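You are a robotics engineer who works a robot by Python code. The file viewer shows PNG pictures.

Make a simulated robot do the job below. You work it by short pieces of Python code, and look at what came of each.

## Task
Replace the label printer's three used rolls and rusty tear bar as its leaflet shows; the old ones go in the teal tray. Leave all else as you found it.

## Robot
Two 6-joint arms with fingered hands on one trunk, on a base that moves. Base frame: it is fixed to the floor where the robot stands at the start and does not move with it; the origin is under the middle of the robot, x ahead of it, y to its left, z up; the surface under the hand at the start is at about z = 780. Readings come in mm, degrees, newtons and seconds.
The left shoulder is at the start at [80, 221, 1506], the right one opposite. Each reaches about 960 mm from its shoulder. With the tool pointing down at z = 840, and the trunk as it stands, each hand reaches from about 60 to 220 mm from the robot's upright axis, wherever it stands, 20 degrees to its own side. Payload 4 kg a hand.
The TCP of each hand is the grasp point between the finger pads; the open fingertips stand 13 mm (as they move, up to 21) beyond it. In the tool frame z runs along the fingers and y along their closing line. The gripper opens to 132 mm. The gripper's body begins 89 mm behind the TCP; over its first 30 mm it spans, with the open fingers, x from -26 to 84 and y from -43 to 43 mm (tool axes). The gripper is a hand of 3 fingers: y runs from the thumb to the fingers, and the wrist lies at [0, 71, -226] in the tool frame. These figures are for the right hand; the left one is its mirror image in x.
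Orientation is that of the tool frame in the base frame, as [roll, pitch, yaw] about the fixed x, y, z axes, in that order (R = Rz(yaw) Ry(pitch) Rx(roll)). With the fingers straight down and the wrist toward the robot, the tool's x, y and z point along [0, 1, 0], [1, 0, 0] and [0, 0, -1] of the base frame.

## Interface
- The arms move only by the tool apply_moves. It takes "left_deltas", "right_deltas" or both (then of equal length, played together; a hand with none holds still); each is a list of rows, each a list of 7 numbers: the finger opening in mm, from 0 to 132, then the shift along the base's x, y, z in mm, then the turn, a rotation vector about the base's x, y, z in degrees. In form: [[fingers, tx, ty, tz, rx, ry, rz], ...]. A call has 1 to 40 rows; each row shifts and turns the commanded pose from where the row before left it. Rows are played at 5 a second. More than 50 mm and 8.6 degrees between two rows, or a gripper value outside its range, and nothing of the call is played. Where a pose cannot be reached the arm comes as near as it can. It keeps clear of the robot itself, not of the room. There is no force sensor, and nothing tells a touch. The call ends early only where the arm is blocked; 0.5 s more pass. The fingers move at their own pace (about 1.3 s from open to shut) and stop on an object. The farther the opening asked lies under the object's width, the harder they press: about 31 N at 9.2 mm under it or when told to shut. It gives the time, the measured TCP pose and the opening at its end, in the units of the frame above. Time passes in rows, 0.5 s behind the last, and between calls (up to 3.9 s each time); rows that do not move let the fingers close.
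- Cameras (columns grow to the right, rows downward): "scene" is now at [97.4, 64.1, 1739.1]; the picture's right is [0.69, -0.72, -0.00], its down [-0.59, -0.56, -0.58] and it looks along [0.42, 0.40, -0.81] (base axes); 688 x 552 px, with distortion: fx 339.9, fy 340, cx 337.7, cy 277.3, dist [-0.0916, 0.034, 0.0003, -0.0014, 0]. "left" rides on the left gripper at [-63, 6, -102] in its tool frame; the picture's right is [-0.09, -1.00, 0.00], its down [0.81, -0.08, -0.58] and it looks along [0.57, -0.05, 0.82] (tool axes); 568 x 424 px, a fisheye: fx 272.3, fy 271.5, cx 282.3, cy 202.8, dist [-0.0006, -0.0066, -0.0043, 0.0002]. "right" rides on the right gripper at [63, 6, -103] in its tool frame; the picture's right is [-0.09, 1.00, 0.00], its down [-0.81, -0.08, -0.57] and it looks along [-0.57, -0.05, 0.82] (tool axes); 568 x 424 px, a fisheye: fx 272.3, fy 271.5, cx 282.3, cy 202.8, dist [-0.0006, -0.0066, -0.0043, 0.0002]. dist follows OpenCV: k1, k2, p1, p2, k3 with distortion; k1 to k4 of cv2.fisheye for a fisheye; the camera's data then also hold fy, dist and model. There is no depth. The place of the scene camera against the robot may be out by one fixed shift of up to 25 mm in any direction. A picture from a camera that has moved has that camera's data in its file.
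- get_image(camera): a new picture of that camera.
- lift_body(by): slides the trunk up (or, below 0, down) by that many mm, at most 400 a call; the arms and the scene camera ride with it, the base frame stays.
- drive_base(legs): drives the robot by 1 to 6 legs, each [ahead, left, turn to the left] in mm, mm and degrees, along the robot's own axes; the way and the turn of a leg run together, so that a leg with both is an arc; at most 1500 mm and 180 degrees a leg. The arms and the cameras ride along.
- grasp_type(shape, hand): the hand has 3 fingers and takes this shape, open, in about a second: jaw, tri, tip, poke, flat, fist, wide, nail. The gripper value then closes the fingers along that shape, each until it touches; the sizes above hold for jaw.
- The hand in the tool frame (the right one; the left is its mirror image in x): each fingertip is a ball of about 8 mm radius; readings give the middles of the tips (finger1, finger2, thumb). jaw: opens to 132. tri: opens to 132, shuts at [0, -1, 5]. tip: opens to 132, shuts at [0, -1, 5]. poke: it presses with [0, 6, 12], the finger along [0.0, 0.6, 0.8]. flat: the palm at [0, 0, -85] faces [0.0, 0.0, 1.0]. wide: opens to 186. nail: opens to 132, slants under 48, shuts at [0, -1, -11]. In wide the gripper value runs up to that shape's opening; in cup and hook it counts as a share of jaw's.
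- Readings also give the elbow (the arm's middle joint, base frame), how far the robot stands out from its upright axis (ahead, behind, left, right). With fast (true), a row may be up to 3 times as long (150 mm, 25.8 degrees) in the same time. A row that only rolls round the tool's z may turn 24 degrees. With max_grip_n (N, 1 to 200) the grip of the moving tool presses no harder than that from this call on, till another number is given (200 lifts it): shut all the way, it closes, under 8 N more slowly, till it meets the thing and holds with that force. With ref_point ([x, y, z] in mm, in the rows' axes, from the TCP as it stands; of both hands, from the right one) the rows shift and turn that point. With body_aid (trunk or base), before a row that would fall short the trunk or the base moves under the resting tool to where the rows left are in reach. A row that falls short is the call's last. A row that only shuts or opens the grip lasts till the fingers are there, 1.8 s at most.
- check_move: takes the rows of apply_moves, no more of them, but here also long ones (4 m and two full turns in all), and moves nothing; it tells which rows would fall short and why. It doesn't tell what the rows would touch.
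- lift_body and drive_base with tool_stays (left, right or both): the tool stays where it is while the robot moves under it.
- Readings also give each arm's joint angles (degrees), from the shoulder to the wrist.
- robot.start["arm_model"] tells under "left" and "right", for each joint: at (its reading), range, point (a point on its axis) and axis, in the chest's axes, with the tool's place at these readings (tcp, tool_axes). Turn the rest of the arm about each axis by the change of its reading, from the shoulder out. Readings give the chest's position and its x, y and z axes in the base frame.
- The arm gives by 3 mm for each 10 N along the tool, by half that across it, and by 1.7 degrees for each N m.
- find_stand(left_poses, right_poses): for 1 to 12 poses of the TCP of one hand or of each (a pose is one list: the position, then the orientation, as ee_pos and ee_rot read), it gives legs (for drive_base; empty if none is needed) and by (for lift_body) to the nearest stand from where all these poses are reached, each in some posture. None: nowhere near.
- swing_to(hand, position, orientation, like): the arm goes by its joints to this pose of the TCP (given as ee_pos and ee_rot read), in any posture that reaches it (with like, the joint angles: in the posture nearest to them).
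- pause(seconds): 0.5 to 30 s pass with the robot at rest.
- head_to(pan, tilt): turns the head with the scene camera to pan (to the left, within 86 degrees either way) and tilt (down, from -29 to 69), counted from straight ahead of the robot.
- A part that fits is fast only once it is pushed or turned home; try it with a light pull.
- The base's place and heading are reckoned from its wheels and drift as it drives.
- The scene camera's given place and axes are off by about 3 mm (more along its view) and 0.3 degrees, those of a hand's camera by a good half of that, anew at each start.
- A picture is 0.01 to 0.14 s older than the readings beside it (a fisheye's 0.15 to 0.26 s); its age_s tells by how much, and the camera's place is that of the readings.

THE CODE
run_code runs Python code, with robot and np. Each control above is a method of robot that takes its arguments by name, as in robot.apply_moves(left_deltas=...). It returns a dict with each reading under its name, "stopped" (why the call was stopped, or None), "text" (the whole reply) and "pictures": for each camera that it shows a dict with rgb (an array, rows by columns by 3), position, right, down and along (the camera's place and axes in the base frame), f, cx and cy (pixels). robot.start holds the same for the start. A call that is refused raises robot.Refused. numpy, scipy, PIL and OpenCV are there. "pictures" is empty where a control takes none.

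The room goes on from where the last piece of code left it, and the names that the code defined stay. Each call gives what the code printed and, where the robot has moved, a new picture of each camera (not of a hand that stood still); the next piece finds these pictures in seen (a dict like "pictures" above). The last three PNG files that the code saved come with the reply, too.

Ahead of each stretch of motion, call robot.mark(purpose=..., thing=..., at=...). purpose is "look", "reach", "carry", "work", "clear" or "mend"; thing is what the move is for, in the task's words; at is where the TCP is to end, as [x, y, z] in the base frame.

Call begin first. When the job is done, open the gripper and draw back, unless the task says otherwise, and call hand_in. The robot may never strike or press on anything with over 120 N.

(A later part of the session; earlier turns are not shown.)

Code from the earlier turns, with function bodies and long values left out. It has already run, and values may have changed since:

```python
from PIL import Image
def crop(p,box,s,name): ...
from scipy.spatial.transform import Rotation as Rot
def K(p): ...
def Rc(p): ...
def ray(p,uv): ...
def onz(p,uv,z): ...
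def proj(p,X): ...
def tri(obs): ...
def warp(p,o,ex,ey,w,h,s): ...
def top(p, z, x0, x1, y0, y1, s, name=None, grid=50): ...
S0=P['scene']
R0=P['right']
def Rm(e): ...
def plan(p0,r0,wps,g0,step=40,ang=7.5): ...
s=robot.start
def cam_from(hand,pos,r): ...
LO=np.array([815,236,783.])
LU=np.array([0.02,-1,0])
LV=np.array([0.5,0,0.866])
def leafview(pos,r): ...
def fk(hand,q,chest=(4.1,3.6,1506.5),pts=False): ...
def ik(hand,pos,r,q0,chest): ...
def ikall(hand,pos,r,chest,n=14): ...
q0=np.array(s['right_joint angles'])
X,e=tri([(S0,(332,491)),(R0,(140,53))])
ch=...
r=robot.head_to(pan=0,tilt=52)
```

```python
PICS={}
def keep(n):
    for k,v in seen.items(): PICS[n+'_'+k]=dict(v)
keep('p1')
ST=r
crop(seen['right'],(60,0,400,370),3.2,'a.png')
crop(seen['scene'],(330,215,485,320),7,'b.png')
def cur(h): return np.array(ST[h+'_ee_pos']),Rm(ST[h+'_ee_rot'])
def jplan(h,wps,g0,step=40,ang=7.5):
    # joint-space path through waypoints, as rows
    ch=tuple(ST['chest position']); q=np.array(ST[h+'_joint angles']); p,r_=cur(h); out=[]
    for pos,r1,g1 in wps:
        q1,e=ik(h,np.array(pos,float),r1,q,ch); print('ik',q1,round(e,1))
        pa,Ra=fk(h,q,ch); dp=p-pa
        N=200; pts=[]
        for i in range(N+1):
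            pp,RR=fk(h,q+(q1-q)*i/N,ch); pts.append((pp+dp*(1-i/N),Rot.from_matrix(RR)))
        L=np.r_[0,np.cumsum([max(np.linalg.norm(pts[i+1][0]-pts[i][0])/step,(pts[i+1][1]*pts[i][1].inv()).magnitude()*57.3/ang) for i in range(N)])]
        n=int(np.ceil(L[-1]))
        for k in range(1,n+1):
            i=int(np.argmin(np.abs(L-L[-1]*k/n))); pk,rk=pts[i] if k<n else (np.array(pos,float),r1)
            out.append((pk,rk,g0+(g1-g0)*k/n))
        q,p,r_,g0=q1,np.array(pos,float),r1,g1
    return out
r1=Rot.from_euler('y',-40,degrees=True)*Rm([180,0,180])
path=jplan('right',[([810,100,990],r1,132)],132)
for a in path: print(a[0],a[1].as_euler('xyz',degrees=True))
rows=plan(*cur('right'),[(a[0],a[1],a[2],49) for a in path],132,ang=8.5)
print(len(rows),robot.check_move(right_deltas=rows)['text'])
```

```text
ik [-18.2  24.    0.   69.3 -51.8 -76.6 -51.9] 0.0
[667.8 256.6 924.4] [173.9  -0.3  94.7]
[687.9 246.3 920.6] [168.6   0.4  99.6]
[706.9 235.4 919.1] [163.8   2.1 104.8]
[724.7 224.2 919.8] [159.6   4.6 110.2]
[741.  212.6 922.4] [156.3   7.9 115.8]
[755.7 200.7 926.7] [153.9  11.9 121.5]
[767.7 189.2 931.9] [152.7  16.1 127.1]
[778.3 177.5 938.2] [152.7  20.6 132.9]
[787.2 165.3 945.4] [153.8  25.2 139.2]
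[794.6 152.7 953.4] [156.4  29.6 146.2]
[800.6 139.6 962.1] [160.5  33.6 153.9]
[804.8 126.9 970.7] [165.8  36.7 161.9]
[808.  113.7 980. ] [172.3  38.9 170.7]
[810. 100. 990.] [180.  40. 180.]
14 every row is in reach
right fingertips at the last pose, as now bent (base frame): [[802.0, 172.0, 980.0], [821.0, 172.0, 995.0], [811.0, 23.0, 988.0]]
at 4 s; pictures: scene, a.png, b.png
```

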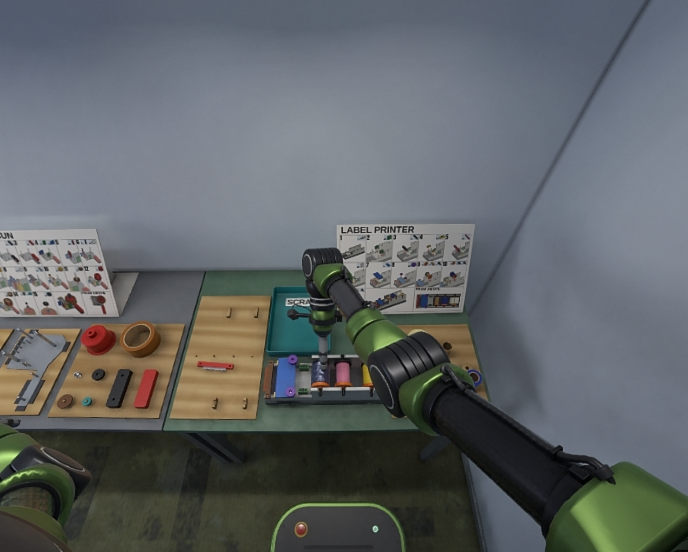

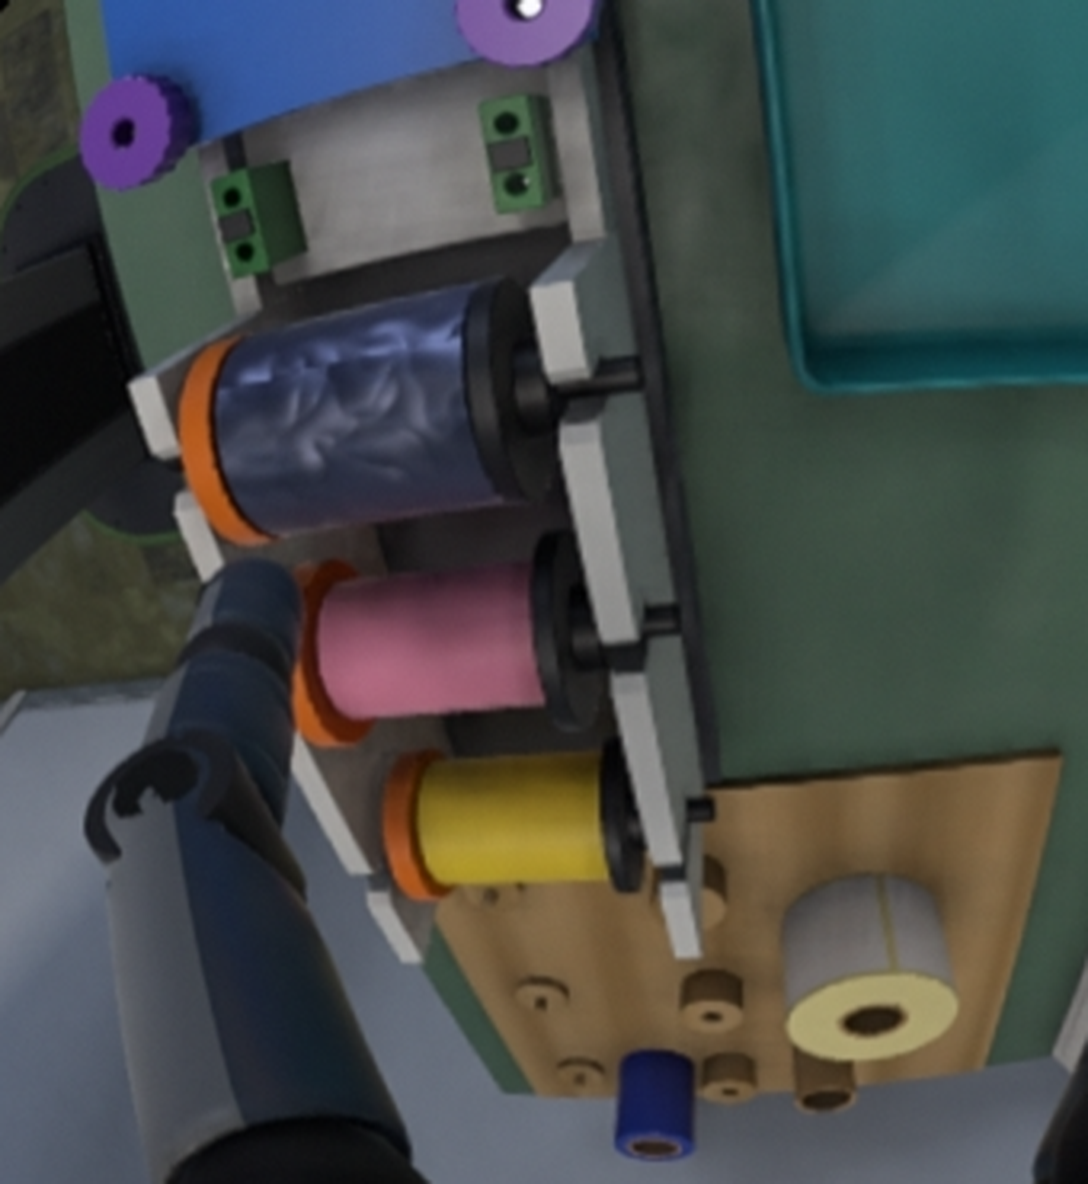

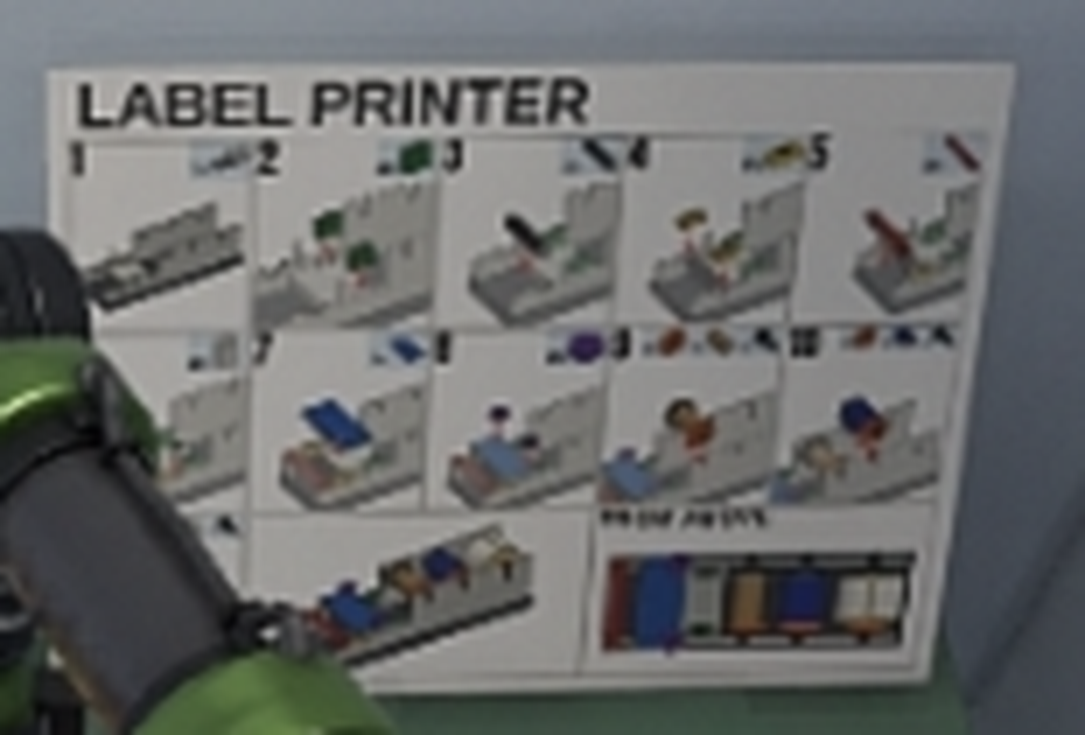

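```python
def mv(h,rows,**kw):
    global ST
    out=None
    for i in range(0,len(rows),40):
        out=robot.apply_moves(**{h+'_deltas':rows[i:i+40]},**kw); ST=out
        if out['stopped']: print('STOPPED',out['stopped']); break
    print(h,'t',out['t'],out[h+'_ee_pos'],out[h+'_ee_rot'],'w',out[h+'_gripper_width'],'q',out[h+'_joint angles'])
    return out
n=len(path)
path2=[(a[0]+np.array([0,0,30*np.sin(np.pi*(i+1)/n)]),a[1],a[2],49) for i,a in enumerate(path)]
rows=plan(*cur('right'),path2,132,ang=8.5)
c=robot.check_move(right_deltas=rows); print(c['text'][:300])
if 'every row' in c['text']:
    robot.mark(purpose="look",thing="leaflet",at=[810,100,990])
    o=mv('right',rows); print(o['text']); print(o['pictures'].keys())
```

```text
every row is in reach
right fingertips at the last pose, as now bent (base frame): [[802.0, 172.0, 980.0], [821.0, 172.0, 995.0], [811.0, 23.0, 988.0]]
right t 8.4 [808.5, 99.0, 991.3] [-179.7, 39.9, 180.0] w 132.1 q [-18.2, 23.6, 0.0, 70.7, -51.7, -77.2, -52.5]
t: 8.4
left_ee_pos: [334.9, 965.5, 972.9]
left_ee_rot: [-179.9, 0.2, 89.8]
left_gripper_width: 131.8
left_shape: jaw
left_fingertips: [[-12.0, 74.0, 4.2], [11.9, 74.1, 4.9], [0.2, -75.3, 4.1]]
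left_joint angles: [65.0, 31.4, 0.0, 64.1, -38.3, -110.1, -73.8]
left_elbow: [259.2, 654.1, 1205.3]
right_ee_pos: [808.5, 99.0, 991.3]
right_ee_rot: [-179.7, 39.9, 180.0]
right_gripper_width: 132.1
right_shape: jaw
right_fingertips: [[11.5, 74.0, 4.6], [-12.3, 74.3, 5.2], [0.6, -75.0, 3.4]]
right_joint angles: [-18.2, 23.6, 0.0, 70.7, -51.7, -77.2, -52.5]
right_elbow: [334.1, 59.2, 1178.7]
right joints allow a turn about the tool's z of: [240.0, -90.0]
trunk travel left (down, up): [-759.0, 81.0]
robot x, y, heading: [78.9, 223.9, -0.5]
stands out: [754.0, 290.0, 789.0, 309.0]
chest position: [82.0, 227.7, 1506.3]
chest axes: [[1.0, -0.0031, -0.0023], [0.003, 1.0, -0.0018], [0.0023, 0.0017, 1.0]]
head pan, tilt: [-0.1, 52.0]
dict_keys([])
at 8 s; pictures: scene, right
```

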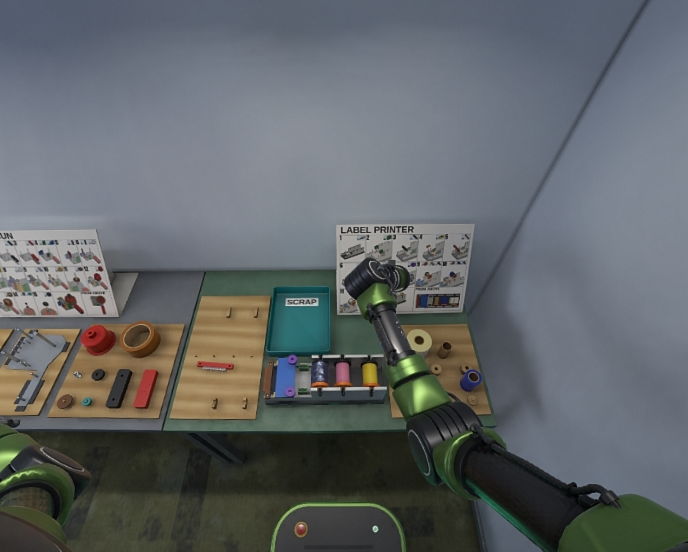

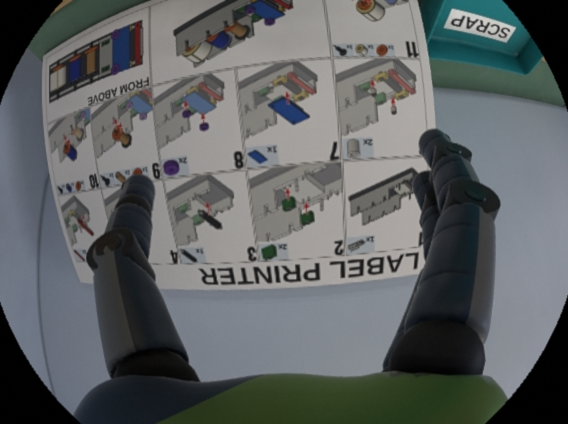

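```python
keep('p2')
def stack(cam,n=6):
    ps=[robot.get_image(camera=cam)['pictures'][cam] for i in range(n)]
    p=dict(ps[-1]); p['rgb']=np.mean([q['rgb'].astype(float) for q in ps],0).round().astype(np.uint8); return p
L1=stack('right'); PICS['L1']=L1
im=warp(L1,LO+LV*310-LU*10,LU,-LV,450,320,3.2); Image.fromarray(im).save('a.png')
im=warp(L1,LO+LV*190-LU*10,LU,-LV,270,190,6); Image.fromarray(im).save('b.png')
```

```text
at 8 s; pictures: a.png, b.png
```

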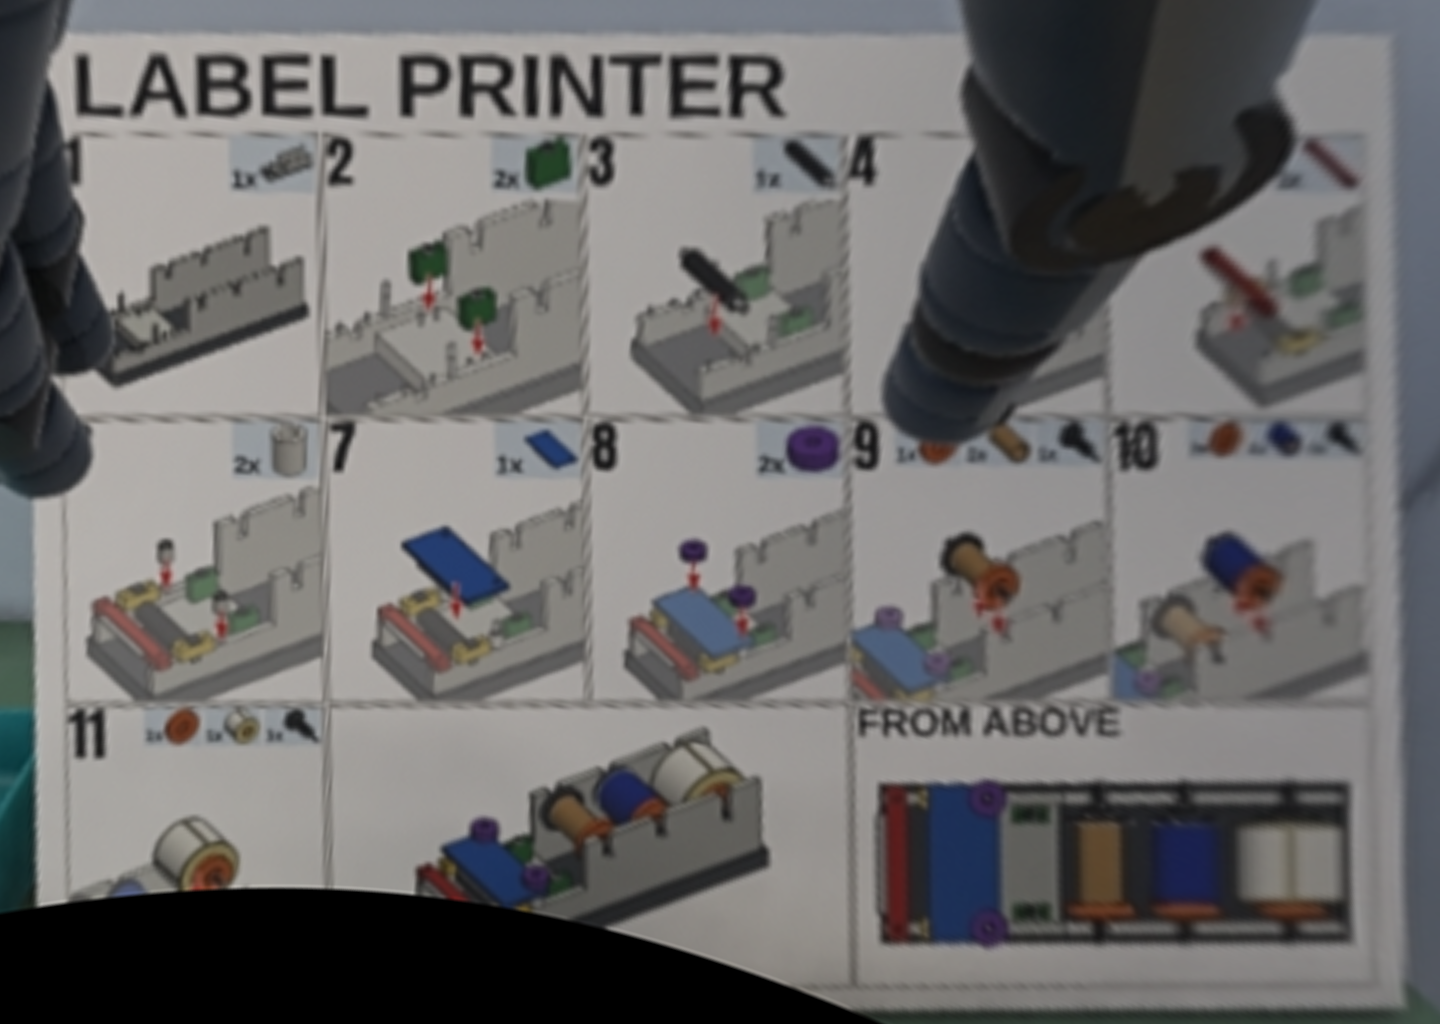

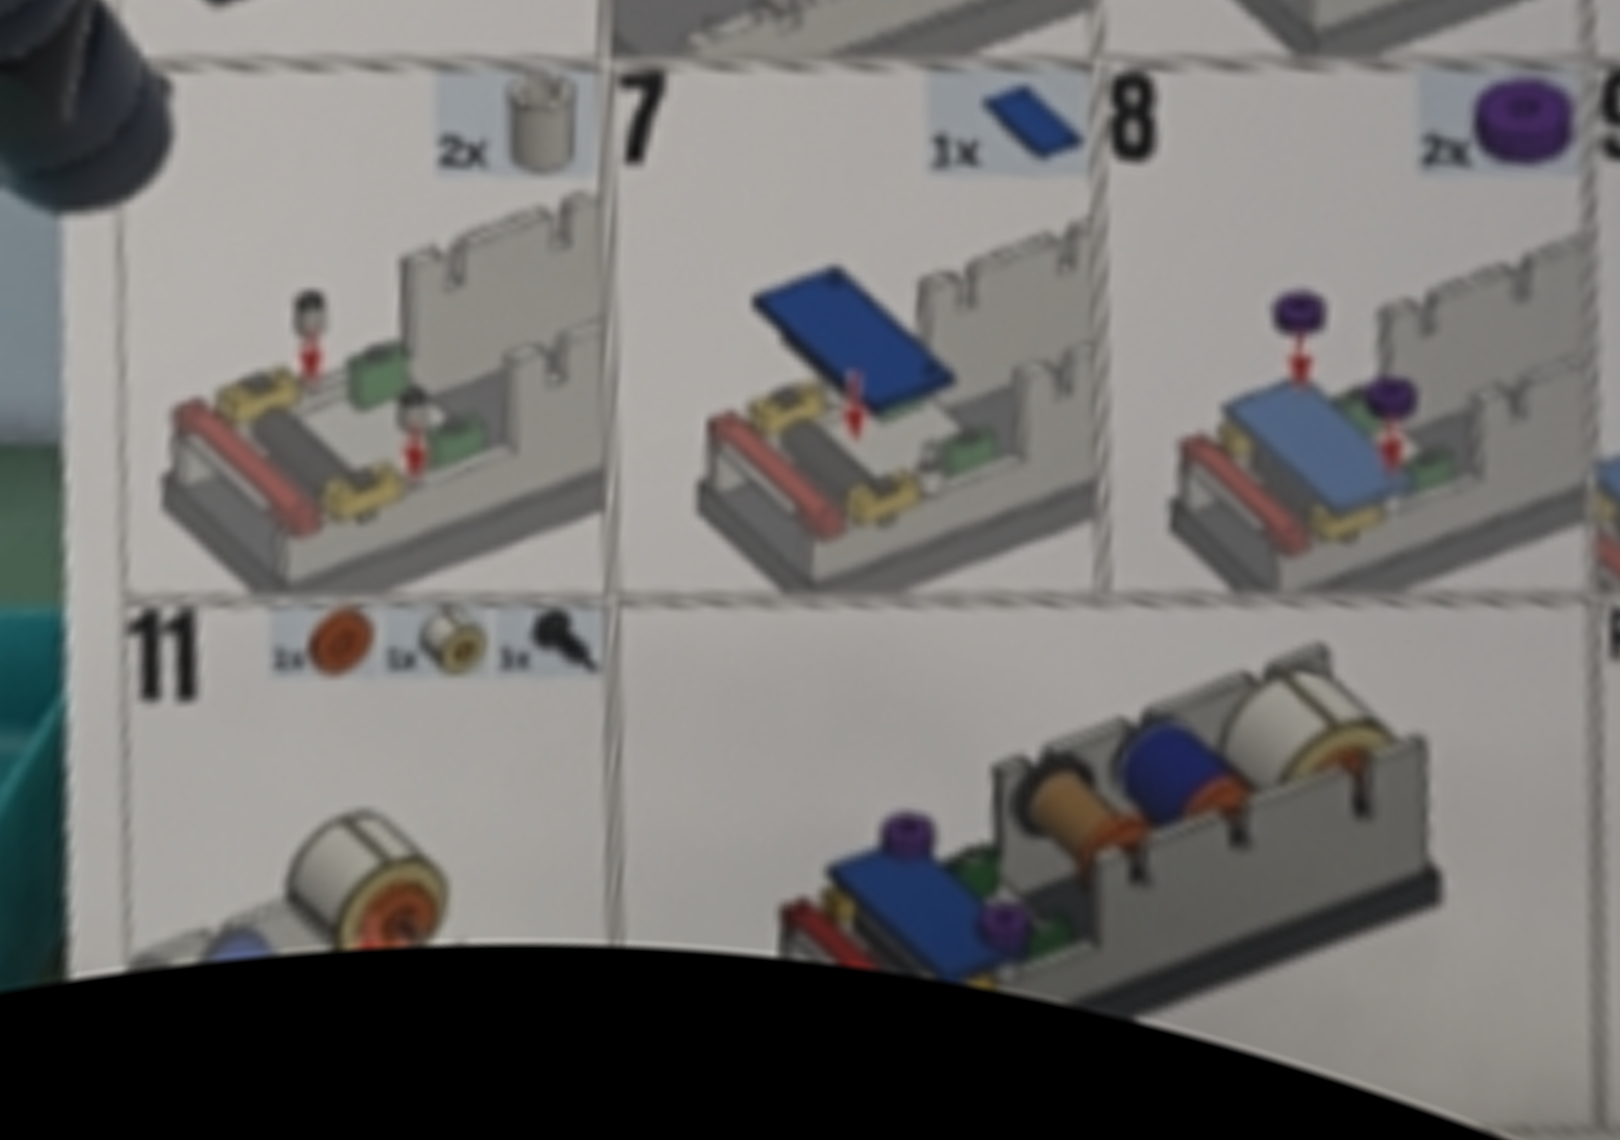

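```python
SC=stack('scene'); PICS['SC2']=SC
top(SC,835,430,720,80,700,2.4,'a.png')
ch=tuple(ST['chest position'])
for yaw in (-90,0,90,180):
  for pos in ([572,440,915],[572,432,835],[630,605,795],[790,350,810]):
    print(yaw,pos,[np.round(q).astype(int).tolist() for q in ikall('left',pos,Rm([180,0,yaw]),ch,10)])
path=jplan('left',[([572,445,915],Rm([180,0,-90]),132)],132)
for a in path: print(a[0],a[1].as_euler('xyz',degrees=True))
```

```text
-90 [572, 440, 915] []
-90 [572, 432, 835] []
-90 [630, 605, 795] [[22, 11, 0, 63, -158, 39, -34], [22, 11, 0, 63, 22, -39, 146]]
-90 [790, 350, 810] []
0 [572, 440, 915] [[-11, 6, 0, 91, 140, 102, 94], [-11, 6, 0, 91, -40, -102, -86]]
0 [572, 432, 835] [[-12, 8, 0, 75, 141, 92, 103], [-12, 8, 0, 75, -39, -92, -77]]
0 [630, 605, 795] [[11, 21, 0, 49, 137, 68, 95], [11, 21, 0, 49, -43, -68, -85]]
0 [790, 350, 810] []
90 [572, 440, 915] []
90 [572, 432, 835] []
90 [630, 605, 795] []
90 [790, 350, 810] []
180 [572, 440, 915] [[9, 6, 0, 91, -140, 101, -92], [9, 5, 0, 91, 40, -101, 88]]
180 [572, 432, 835] [[8, 7, 0, 76, -140, 90, -100], [8, 7, 0, 76, 40, -90, 80]]
180 [630, 605, 795] [[26, 35, 0, 26, -144, 83, -128], [26, 35, 0, 26, 36, -83, 52]]
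180 [790, 350, 810] []
ik [  3.6  -6.3   0.  103.9   6.8 -57.6 172. ] 23.4
[358.9 970.3 967. ] [177.4  -6.2  93.5]
[382.5 973.6 963. ] [174.2 -11.8  97.5]
[405.4 975.3 960.9] [170.2 -16.6 102.2]
[427.4 975.1 960.4] [165.3 -20.6 107.7]
[448.2 973.1 961.2] [159.7 -23.7 113.9]
[467.4 969.1 963.1] [153.5 -25.5 120.7]
[485.1 963.2 965.6] [147.1 -26.2 128. ]
[500.9 955.4 968.6] [140.9 -25.5 135.3]
[514.9 945.8 971.5] [135.1 -23.7 142.4]
[527.  934.4 974.2] [130.  -20.7 149.2]
[537.2 921.3 976.3] [125.9 -16.9 155.5]
[544.6 908.8 977.4] [123.2 -13.1 160.5]
[551.6 892.8 977.8] [121.   -8.2 166.1]
[557.2 875.3 977. ] [119.9  -3.  171.4]
[561.4 856.3 975. ] [119.8   2.4 176.6]
[564.6 835.9 971.7] [ 120.8    7.7 -178. ]
[566.6 817.3 968. ] [ 122.5   12.  -173.2]
[568.3 794.2 962.6] [ 125.5   16.6 -167.1]
[569.5 769.6 956.3] [ 129.6   20.6 -160.5]
[570.3 747.4 950.3] [ 133.9   23.3 -154.3]
[571.  720.1 943. ] [ 139.8   25.5 -146.6]
[571.5 695.6 936.7] [ 145.3   26.3 -139.7]
[572.  665.6 929.5] [ 152.    26.1 -131.6]
[572.4 638.8 923.9] [ 157.6   24.7 -124.8]
[572.7 611.1 919. ] [ 162.9   22.4 -118.4]
[572.9 582.5 915. ] [ 167.7   19.2 -112.5]
[573.  548.3 911.9] [ 172.5   14.4 -106.3]
[572.7 518.4 910.7] [ 175.9    9.6 -101.5]
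[572.1 488.2 911.2] [178.6   4.3 -97.3]
[572. 445. 915.] [180.   0. -90.]
at 8 s; pictures: a.png
```

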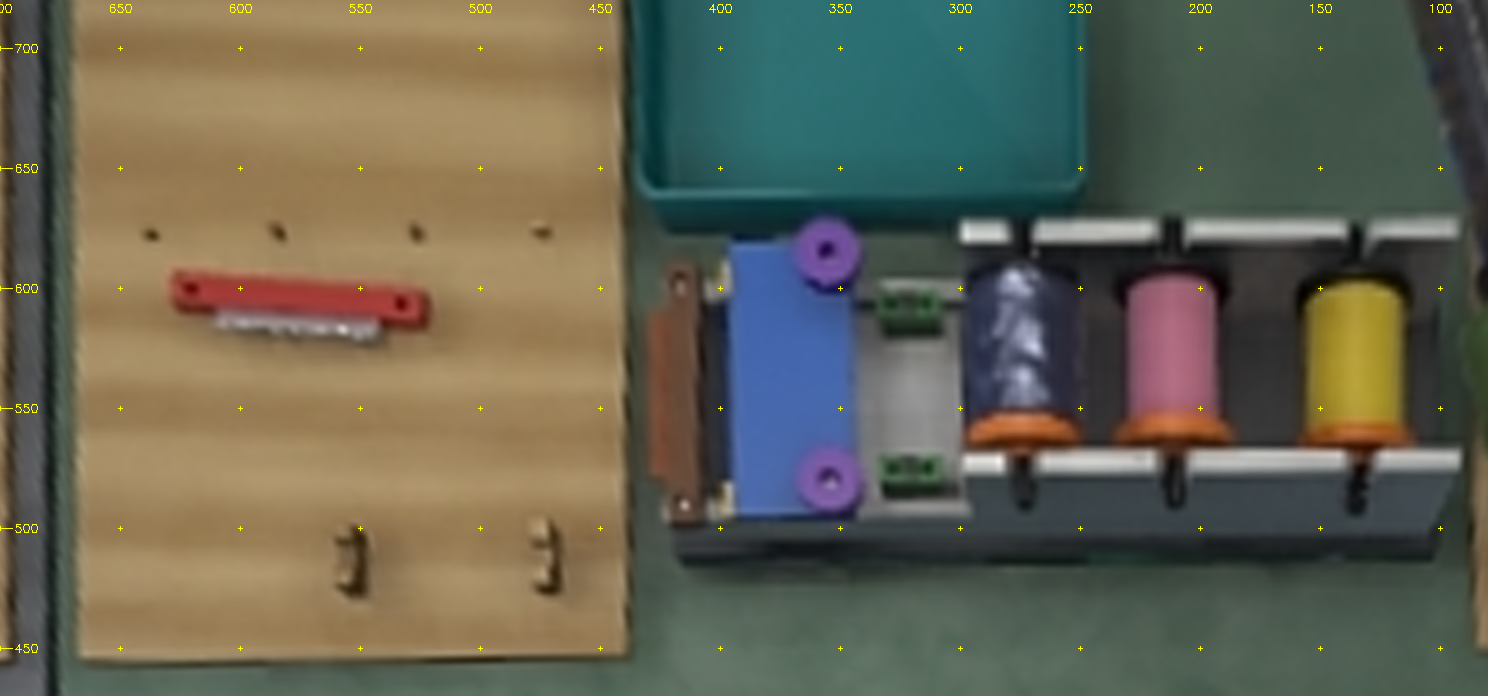

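```python
def RX(a): return Rot.from_euler('x',a,degrees=True)
def RY(a): return Rot.from_euler('y',a,degrees=True)
def RZ(a): return Rot.from_euler('z',a,degrees=True)
def DOWN(yaw): return Rm([180,0,yaw])
def sh(q,e): return str(np.round(q).astype(int).tolist())+(' ERR %.0f'%e if e>1 else '')
qL=[-5,5,0,80,-20,-60,-150]
for t in (-10,-5,0,5,10):
    print(t,[sh(*ik('left',np.array(p,float),RX(t)*DOWN(-90),qL,ch)) for p in ([572,432,835],[572,432,900])])
def UP(az,a): # right hand, tool x up, pointing to azimuth az, a degrees down
    return RZ(az)*RY(a)*Rot.from_matrix(np.array([[0,0,1],[0,-1,0],[1,0,0]]).T)
for bx,by,dz in ((80,224,0),(80,224,-100),(140,224,0),(140,224,-80),(80,264,-100),(140,264,-80)):
    c2=(bx+4,by+4,1506+dz); print('---',bx,by,dz)
    for nm,h,pos,r_ in (('pick1','right',[570,288,845],RY(-15)*DOWN(180)),('pick3','right',[570,143,845],RY(-15)*DOWN(180)),('pick3up','right',[570,143,930],RY(-15)*DOWN(180)),
        ('hold0','right',[615,35,850],UP(0,15)),('hold30','right',[615,35,850],UP(30,15)),('hold60','right',[615,35,850],UP(60,15)),('label','right',[690,0,820],UP(0,15)),('blue','right',[573,-140,820],UP(0,15)),
        ('tray','right',[750,320,815],UP(30,55)),('collar','left',[615,35,890],DOWN(-90)),('collar','left',[615,35,890],DOWN(-45))):
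        print('  ',nm,[np.round(q).astype(int).tolist() for q in ikall(h,pos,r_,c2,6)])
```

```text
-10 ['[-2, -5, 0, 90, 2, -44, -172] ERR 34', '[-1, -6, 0, 102, 3, -55, -172] ERR 32']
-5 ['[-3, -5, 0, 90, -2, -44, -172] ERR 22', '[-3, -6, 0, 102, -2, -55, -172] ERR 23']
0 ['[-4, -5, 0, 89, -6, -45, -172] ERR 10', '[-5, -6, 0, 101, -6, -55, -172] ERR 14']
5 ['[-6, -5, 0, 89, -10, -45, -171]', '[-6, -6, 0, 101, -10, -56, -172] ERR 5']
10 ['[-9, -4, 0, 88, -18, -46, -166]', '[-9, -5, 0, 100, -16, -57, -171]']
--- 80 224 0
   pick1 [[-45, 21, 0, 57, -37, -99, -38], [-45, 21, 0, 57, 143, 99, 142]]
   pick3 [[-31, 5, 0, 79, 139, 95, 127], [-31, 5, 0, 79, -41, -95, -53]]
   pick3up [[-31, 4, 0, 94, 137, 105, 117], [-31, 4, 0, 94, -43, -105, -63]]
   hold0 [[10, -9, 0, 66, -77, 51, 155], [10, -9, 0, 66, 103, -51, -24]]
   hold30 [[25, 5, 0, 49, -103, 88, 154], [25, 5, 0, 49, 77, -88, -26]]
   hold60 []
   label [[14, 9, 0, 37, -73, 57, 144], [14, 10, 0, 37, 107, -57, -36]]
   blue [[48, 3, 0, 45, -98, 82, 149], [48, 3, 0, 45, 82, -82, -31]]
   tray []
   collar [[-47, 32, 0, 49, 146, 56, 60]]
   collar []
--- 80 224 -100
   pick1 [[-45, 18, 0, 78, 140, 113, 130], [-45, 18, 0, 78, -40, -113, -50]]
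   pick3 [[-31, 4, 0, 97, 137, 107, 115], [-31, 4, 0, 97, -43, -107, -65]]
   pick3up []
   hold0 [[10, -18, 0, 92, 88, -49, -1]]
   hold30 [[25, -4, 0, 80, 77, -93, -5]]
   hold60 []
   label [[14, -4, 0, 74, 90, -53, -6]]
   blue [[48, -9, 0, 79, -101, 85, 171], [48, -9, 0, 79, 79, -85, -9]]
   tray [[-20, 29, 0, 50, -128, 64, -130], [-20, 29, 0, 50, 52, -64, 50]]
   collar [[-47, 30, 0, 69, 150, 72, 50]]
   collar [[-49, 40, 0, 52, 140, 94, 92], [-49, 40, 0, 52, -40, -94, -88]]
--- 140 224 0
   pick1 [[-51, 14, 0, 68, 145, 105, 144], [-51, 14, 0, 68, -35, -105, -36]]
   pick3 [[-36, -3, 0, 88, 140, 99, 130], [-36, -3, 0, 88, -40, -99, -50]]
   pick3up [[-36, -4, 0, 103, 137, 109, 120], [-36, -4, 0, 103, -43, -109, -60]]
   hold0 [[13, -18, 0, 72, -78, 54, 154], [13, -18, 0, 72, 102, -54, -26]]
   hold30 [[30, -4, 0, 60, -106, 93, 155], [30, -4, 0, 60, 74, -93, -25]]
   hold60 [[29, 22, 0, 24, -128, 108, 135], [29, 22, 0, 24, 52, -108, -45], [29, 33, 0, 2, -130, 101, 126]]
   label [[17, -2, 0, 51, -77, 58, 149], [17, -2, 0, 51, 103, -58, -31]]
   blue [[58, -3, 0, 53, -105, 89, 148], [58, -3, 0, 53, 75, -89, -32]]
   tray [[-23, 27, 0, 36, -120, 53, -145], [-23, 27, 0, 36, 60, -53, 35]]
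   collar [[-52, 24, 0, 62, 146, 63, 62]]
   collar [[-53, 36, 0, 43, 141, 86, 104], [-53, 36, 0, 43, -39, -86, -76]]
--- 140 224 -80
   pick1 []
   pick3 [[-36, -4, 0, 102, 138, 109, 121], [-36, -4, 0, 102, -42, -109, -59]]
   pick3up []
   hold0 [[13, -25, 0, 93, -88, 53, 171], [13, -25, 0, 93, 92, -53, -9]]
   hold30 [[30, -11, 0, 83, -105, 97, 170], [30, -11, 0, 83, 75, -97, -10]]
   hold60 []
   label [[17, -11, 0, 77, -88, 56, 169], [17, -11, 0, 77, 92, -56, -11]]
   blue [[58, -12, 0, 79, -104, 94, 165], [58, -12, 0, 79, 76, -94, -15]]
   tray [[-23, 19, 0, 63, -130, 64, -126], [-23, 19, 0, 63, 50, -64, 54]]
   collar [[-52, 23, 0, 77, 149, 75, 53]]
   collar [[-53, 32, 0, 62, 140, 98, 94], [-53, 32, 0, 62, -40, -98, -86]]
--- 80 264 -100
   pick1 [[-42, 14, 0, 84, 139, 113, 126], [-42, 14, 0, 84, -41, -113, -54]]
   pick3 [[-26, 1, 0, 100, 137, 104, 111], [-26, 1, 0, 100, -43, -104, -69]]
   pick3up [[-26, 4, 0, 111, 133, 114, 101], [-26, 4, 0, 111, -47, -114, -79]]
   hold0 [[19, -17, 0, 91, 86, -58, -1]]
   hold30 [[31, -1, 0, 77, 76, -98, -7]]
   hold60 []
   label [[20, -2, 0, 73, 88, -59, -7]]
   blue [[53, -4, 0, 74, -102, 90, 170], [53, -4, 0, 74, 78, -90, -10]]
   tray [[-16, 26, 0, 55, -129, 69, -131], [-16, 26, 0, 55, 51, -69, 49]]
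   collar [[-50, 35, 0, 60, 149, 70, 54]]
   collar [[-51, 49, 0, 35, 140, 89, 99], [-51, 49, 0, 35, -40, -89, -81]]
--- 140 264 -80
   pick1 [[-47, 7, 0, 90, 140, 115, 131], [-47, 7, 0, 90, -40, -115, -49]]
   pick3 [[-30, -7, 0, 105, 137, 105, 116], [-30, -7, 0, 105, -43, -105, -64]]
   pick3up []
   hold0 [[25, -23, 0, 92, -93, 63, 172], [25, -23, 0, 92, 87, -63, -8]]
   hold30 [[37, -8, 0, 80, -107, 103, 168], [37, -8, 0, 80, 73, -103, -12]]
   hold60 []
   label [[25, -9, 0, 76, -92, 63, 169], [25, -9, 0, 76, 88, -63, -11]]
   blue [[62, -7, 0, 74, -106, 97, 164], [62, -7, 0, 74, 74, -97, -16]]
   tray [[-18, 16, 0, 67, -129, 68, -128], [-18, 16, 0, 67, 51, -68, 52]]
   collar [[-54, 28, 0, 68, 147, 73, 57]]
   collar [[-56, 39, 0, 50, 141, 96, 99], [-56, 39, 0, 50, -39, -96, -81]]
at 8 s; pictures: none, as the robot has not moved
```

```python
qP=[-40,15,0,65,-38,-100,-45]; qH=[20,-10,0,70,95,-60,-20]; qT=[-20,27,0,40,55,-55,40]
for bx,by,dz in ((120,280,0),(120,280,-40),(140,275,0)):
    c2=(bx+4,by+4,1506+dz); print('---',bx,by,dz)
    for nm,h,pos,r_,q_ in (('pick1','right',[570,288,845],RY(-15)*DOWN(180),qP),('pick1r','right',[570,288,845],RX(-20)*RY(-15)*DOWN(180),qP),('pick1up','right',[570,288,900],RX(-20)*RY(-15)*DOWN(180),qP),
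        ('pick2','right',[570,225,845],RY(-15)*DOWN(180),qP),('pick2up','right',[570,225,900],RY(-15)*DOWN(180),qP),('pick3','right',[570,143,845],RX(20)*RY(-15)*DOWN(180),qP),('pick3up','right',[570,143,930],RY(-15)*DOWN(180),qP),
        ('hold0','right',[615,35,850],UP(0,15),qH),('hold0up','right',[615,35,950],UP(0,15),qH),('label','right',[690,0,820],UP(0,15),qH),('core','right',[670,-85,820],UP(-15,15),qH),('blue','right',[573,-140,820],UP(-15,15),qH),
        ('tray','right',[750,320,815],UP(30,55),qT),('collar','left',[615,35,890],DOWN(-90),qL),('bar','left',[572,432,835],DOWN(-90),qL),('barup','left',[572,432,900],DOWN(-90),qL),('new','left',[630,605,795],DOWN(0),qL),('traybar','left',[760,390,795],DOWN(-90),qL)):
        print('  ',nm,sh(*ik(h,np.array(pos,float),r_,q_,c2)))
```

```text
--- 120 280 0
   pick1 [-44, 9, 0, 74, -38, -102, -43]
   pick1r [-50, 21, 0, 50, -49, -110, -38]
   pick1up [-49, 17, 0, 65, -53, -115, -48] ERR 14
   pick2 [-37, 2, 0, 82, -40, -99, -49]
   pick2up [-37, 1, 0, 93, -41, -106, -55]
   pick3 [-13, -9, 0, 96, -23, -81, -66]
   pick3up [-26, -5, 0, 105, -43, -103, -67]
   hold0 [26, -12, 0, 68, 93, -65, -23]
   hold0up [26, -21, 0, 94, 85, -65, -3]
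   label [26, 5, 0, 42, 97, -65, -32]
   core [33, 3, 0, 46, 102, -60, -32]
   blue [56, -3, 0, 52, 86, -77, -30]
   tray [-16, 27, 0, 36, 59, -58, 32]
   collar [-54, 37, 0, 40, -38, -57, -111]
   bar [-13, -10, 0, 95, -12, -46, -161]
   barup [-13, -11, 0, 106, -10, -57, -164]
   new [4, 11, 0, 64, -41, -76, -83]
   traybar [-13, 26, 0, 41, -17, -29, -155]
--- 120 280 -40
   pick1 [-44, 8, 0, 82, -39, -108, -47]
   pick1r [-50, 18, 0, 62, -52, -115, -45] ERR 5
   pick1up [-48, 14, 0, 74, -56, -115, -55] ERR 35
   pick2 [-37, 1, 0, 90, -41, -104, -53]
   pick2up [-37, 1, 0, 99, -43, -111, -60]
   pick3 [-13, -10, 0, 103, -23, -87, -69]
   pick3up [-26, -5, 0, 111, -44, -108, -72]
   hold0 [26, -17, 0, 80, 89, -65, -14]
   hold0up [26, -23, 0, 103, 82, -66, 4]
   label [26, -1, 0, 60, 92, -64, -20]
   core [33, -3, 0, 62, 96, -58, -20]
   blue [56, -8, 0, 67, 84, -77, -20]
   tray [-16, 21, 0, 52, 54, -64, 42]
   collar [-54, 34, 0, 52, -35, -64, -117]
   bar [-13, -11, 0, 102, -11, -52, -163]
   barup [-13, -11, 0, 113, -9, -63, -165]
   new [4, 9, 0, 73, -40, -82, -88]
   traybar [-13, 22, 0, 55, -13, -39, -159]
--- 140 275 0
   pick1 [-46, 7, 0, 76, -37, -104, -41]
   pick1r [-52, 19, 0, 53, -48, -113, -37]
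   pick1up [-51, 15, 0, 67, -52, -115, -47] ERR 25
   pick2 [-40, 0, 0, 84, -39, -101, -47]
   pick2up [-40, -1, 0, 95, -41, -108, -53]
   pick3 [-15, -12, 0, 98, -23, -81, -65]
   pick3up [-29, -8, 0, 107, -43, -105, -65]
   hold0 [28, -15, 0, 71, 92, -66, -23]
   hold0up [28, -24, 0, 96, 85, -66, -4]
   label [27, 2, 0, 47, 96, -66, -30]
   core [35, -1, 0, 50, 101, -61, -31]
   blue [60, -5, 0, 55, 84, -79, -30]
   tray [-17, 22, 0, 44, 58, -59, 35]
   collar [-55, 32, 0, 48, -37, -60, -112]
   bar [-13, -13, 0, 97, -12, -46, -161]
   barup [-13, -14, 0, 109, -10, -56, -164]
   new [5, 8, 0, 68, -41, -76, -85]
   traybar [-13, 21, 0, 49, -16, -32, -157]
at 8 s; pictures: none, as the robot has not moved
```

```python
robot.mark(purpose="reach",thing="rusty tear bar",at=[572,445,915])
ST=robot.drive_base(legs=[[41,56,0]]); print(ST['robot x, y, heading'],ST['chest position'],ST['left_ee_pos'],ST['right_ee_pos'])
ST=robot.check_move(left_deltas=[[132,0,0,0,0,0,0]]) if False else ST
path=jplan('left',[([620,610,925],DOWN(0),132)],132)
for a in path: print(a[0],a[1].as_euler('xyz',degrees=True))
rows=plan(*cur('left'),[(a[0],a[1],a[2],49) for a in path],132,ang=8.5)
print(len(rows),robot.check_move(left_deltas=rows)['text'])
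```

```text
[119.9, 282.0, -0.3] [121.3, 280.7, 1506.7] [372.5, 1018.9, 974.4] [848.6, 150.8, 993.5]
ik [  5.4   6.4   0.   91.7 -39.7 -92.8 -99.4] 0.0
[406.4 999.2 968.6] [179.5  -0.1  83.8]
[438.2 977.2 963.2] [179.3  -0.1  77.5]
[467.7 953.  958. ] [179.1  -0.1  71.2]
[496.6 925.1 952.9] [178.9  -0.1  64.4]
[522.5 895.3 948.2] [178.8  -0.1  57.7]
[545.5 864.  943.9] [178.8  -0.1  50.9]
[565.4 831.4 940. ] [178.8  -0.1  44.1]
[583.2 795.7 936.3] [178.8  -0.1  36.9]
[597.4 759.3 933.1] [178.9  -0.2  29.7]
[608.6 720.4 930.2] [179.1  -0.1  22.1]
[615.7 683.8 928. ] [179.3  -0.1  14.9]
[619.6 645.4 926.2] [179.7  -0.1   7.2]
[620. 610. 925.] [180.   0.   0.]
13 every row is in reach
left fingertips at the last pose, as now bent (base frame): [[610.0, 536.0, 920.0], [634.0, 536.0, 920.0], [622.0, 685.0, 921.0]]
at 10 s; pictures: scene, right, left
```

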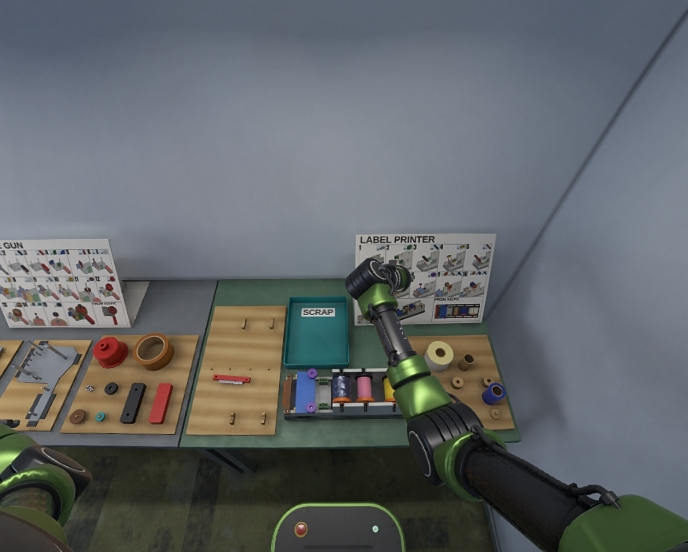

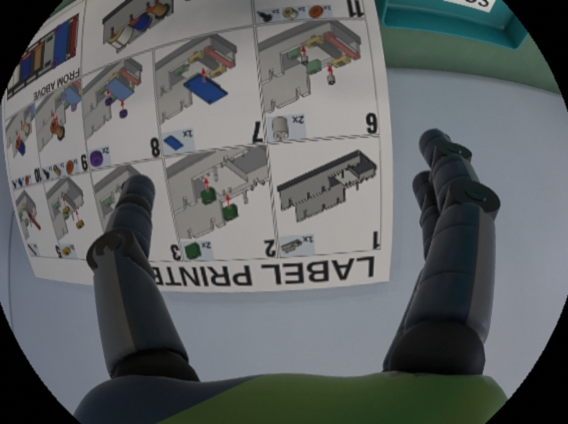

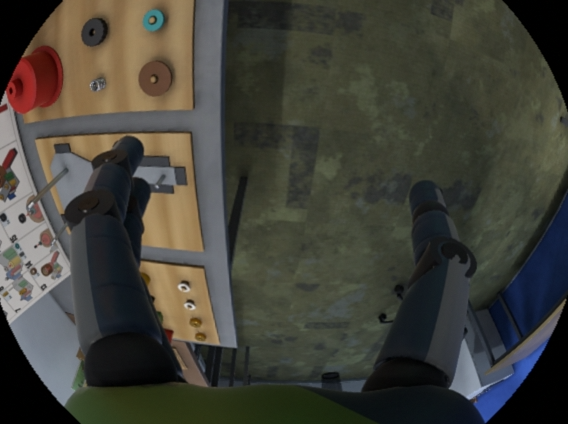

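```python
keep('p3'); L2=stack('right'); PICS['L2']=L2; SC3=stack('scene'); PICS['SC3']=SC3
def go(h,wps,g0,purpose,thing,joint=False,step=40,ang=7.5,tail=0,**kw):
    # wps: (pos,rot,grip[,step])
    if joint:
        pa=jplan(h,[w[:3] for w in wps],g0,step,ang); rows=plan(*cur(h),[(a[0],a[1],a[2],49.5) for a in pa],g0,ang=8.55)
    else: rows=plan(*cur(h),wps,g0,step,ang)
    rows+= [[rows[-1][0],0,0,0,0,0,0]]*tail
    if len(rows)<=40:
        c=robot.check_move(**{h+'_deltas':rows})
        if 'every row' not in c['text']: print('NOT MOVED:',c['text']); return None
    robot.mark(purpose=purpose,thing=thing,at=[float(x) for x in wps[-1][0]])
    return mv(h,rows,**kw)
go('left',[([600,590,915],DOWN(-8),132)],132,'reach','rusty tear bar',joint=True)
B1=stack('left'); PICS['B1']=B1
im=warp(L2,LO+LV*310-LU*10,LU,-LV,450,320,3.2); Image.fromarray(im).save('a.png')
top(B1,795,450,720,330,720,3.5,'b.png')
```

```text
ik [   3.1    1.6    0.    95.7  -39.   -88.7 -103.2] 0.0
left t 14.3 [601.1, 589.3, 915.2] [-179.8, 0.2, -8.1] w 131.8 q [2.7, 0.9, 0.0, 97.1, -39.4, -89.4, -103.3]
at 14 s; pictures: scene, left, a.png, b.png
```

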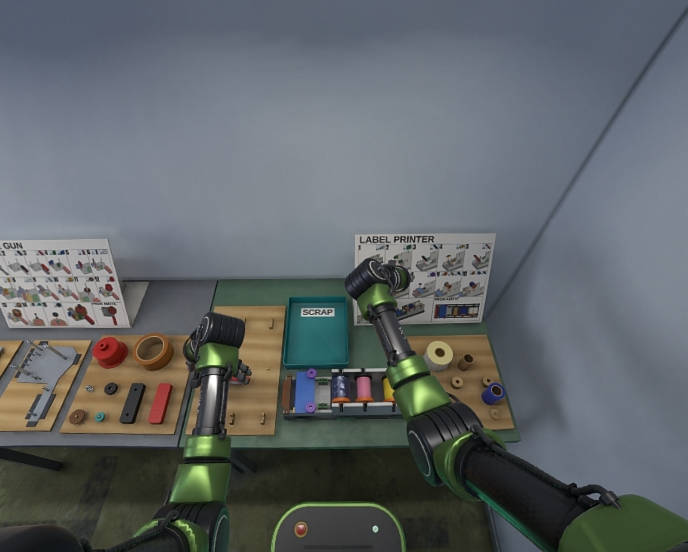

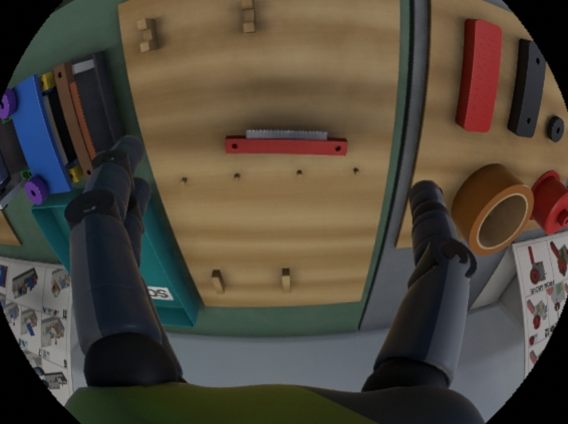

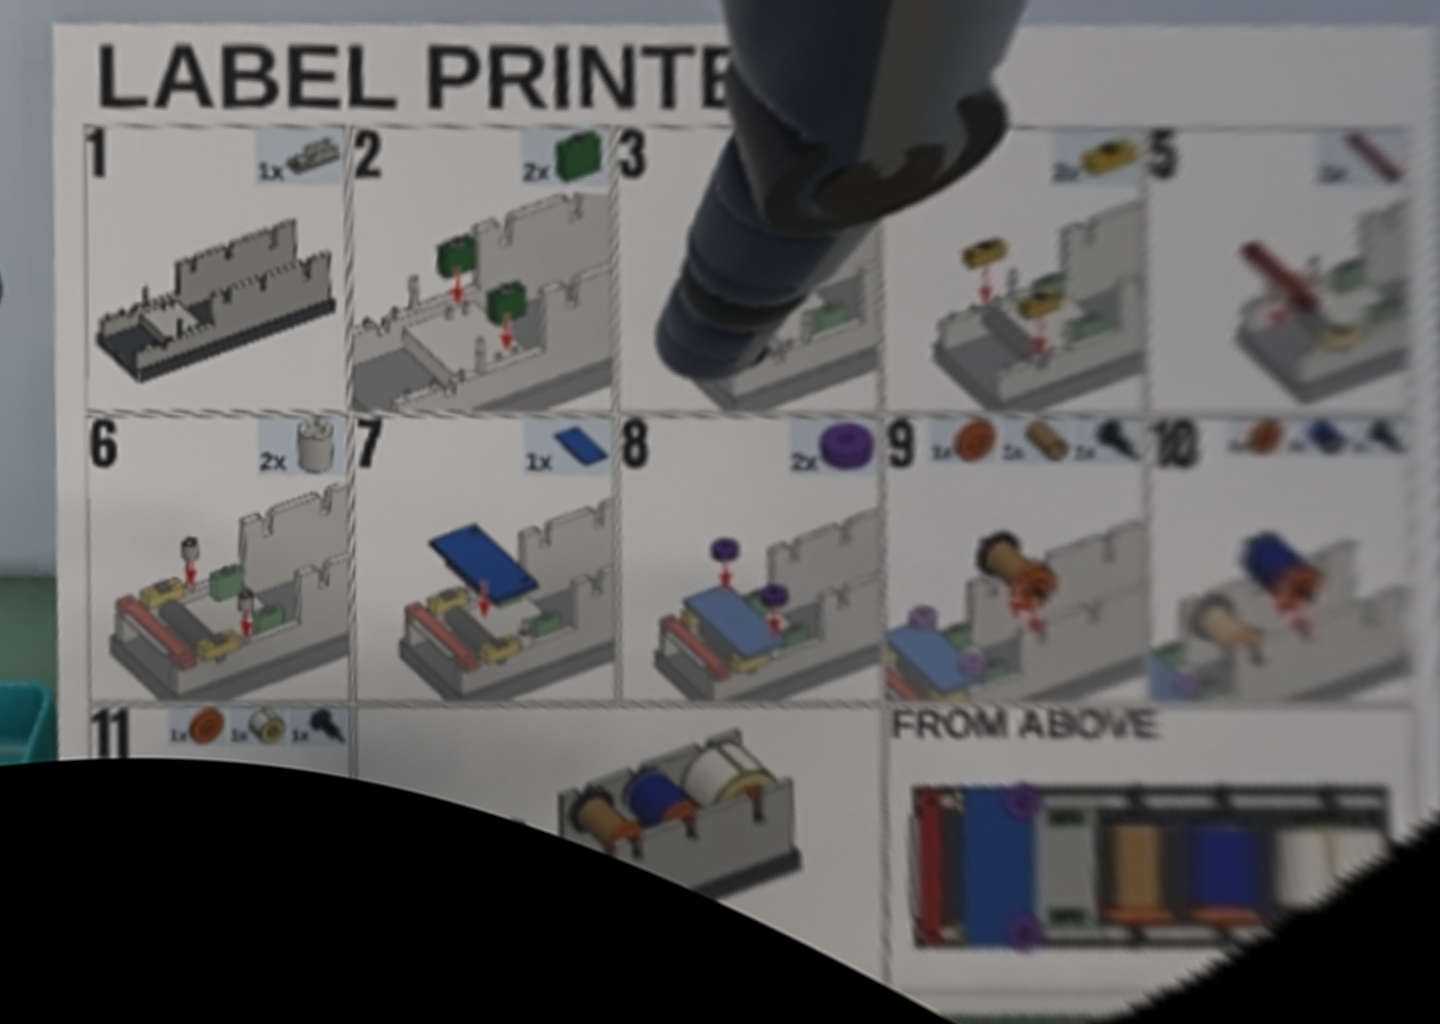

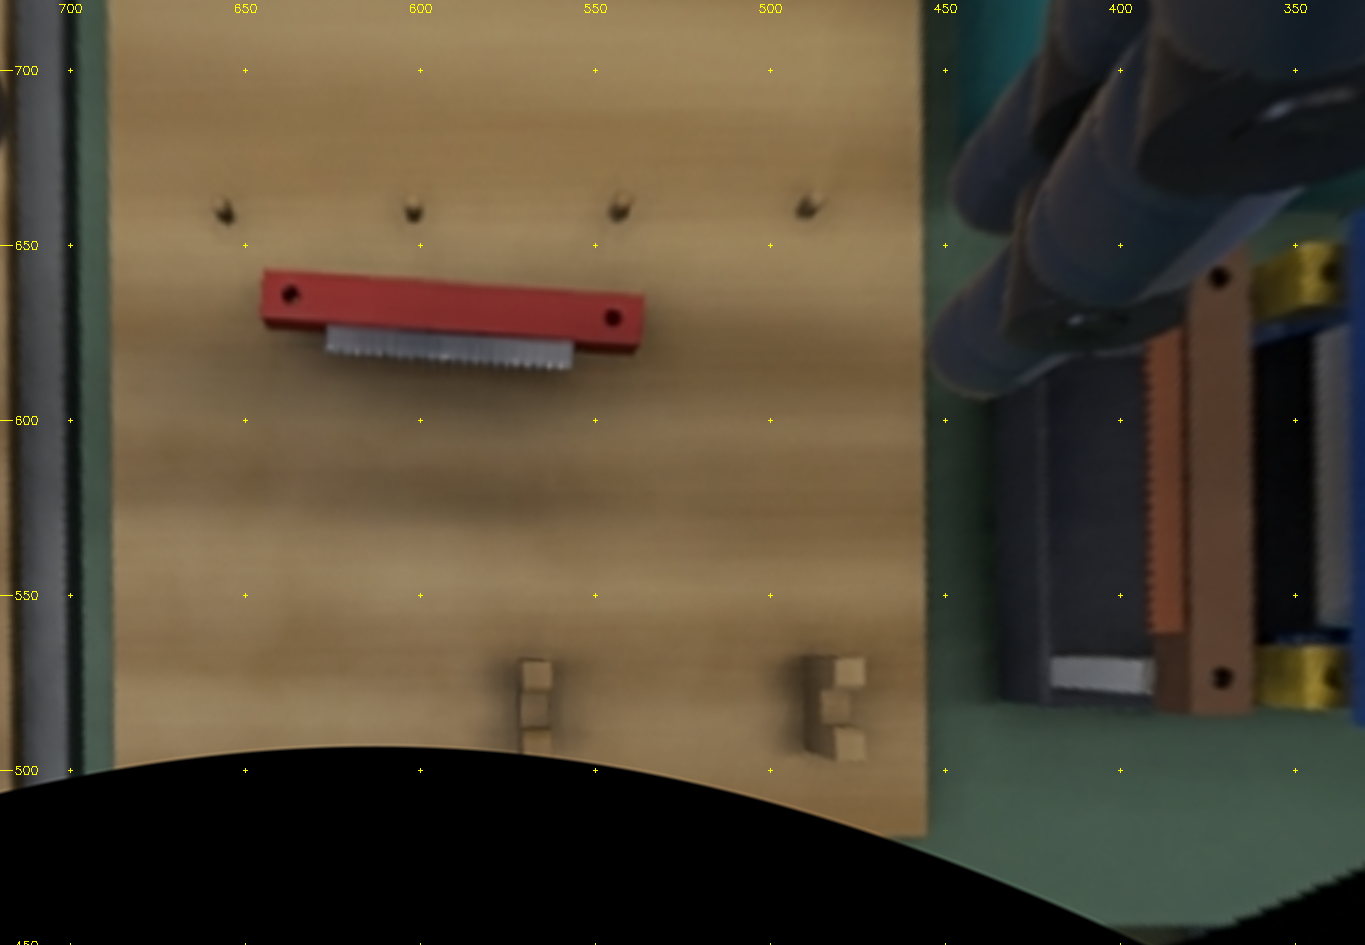

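```python
go('left',[([575,416,882],DOWN(-90),132)],132,'reach','rusty tear bar')
B2=stack('left'); PICS['B2']=B2
top(B2,838,500,660,330,470,8,'a.png',grid=10)
crop(B2,(100,40,480,300),3.6,'b.png')
```

```text
left t 17.2 [575.4, 416.5, 881.3] [180.0, 0.0, -90.1] w 131.8 q [-15.6, -10.4, 0.0, 102.9, -12.5, -54.1, -160.4]
at 17 s; pictures: scene, left, a.png, b.png
```

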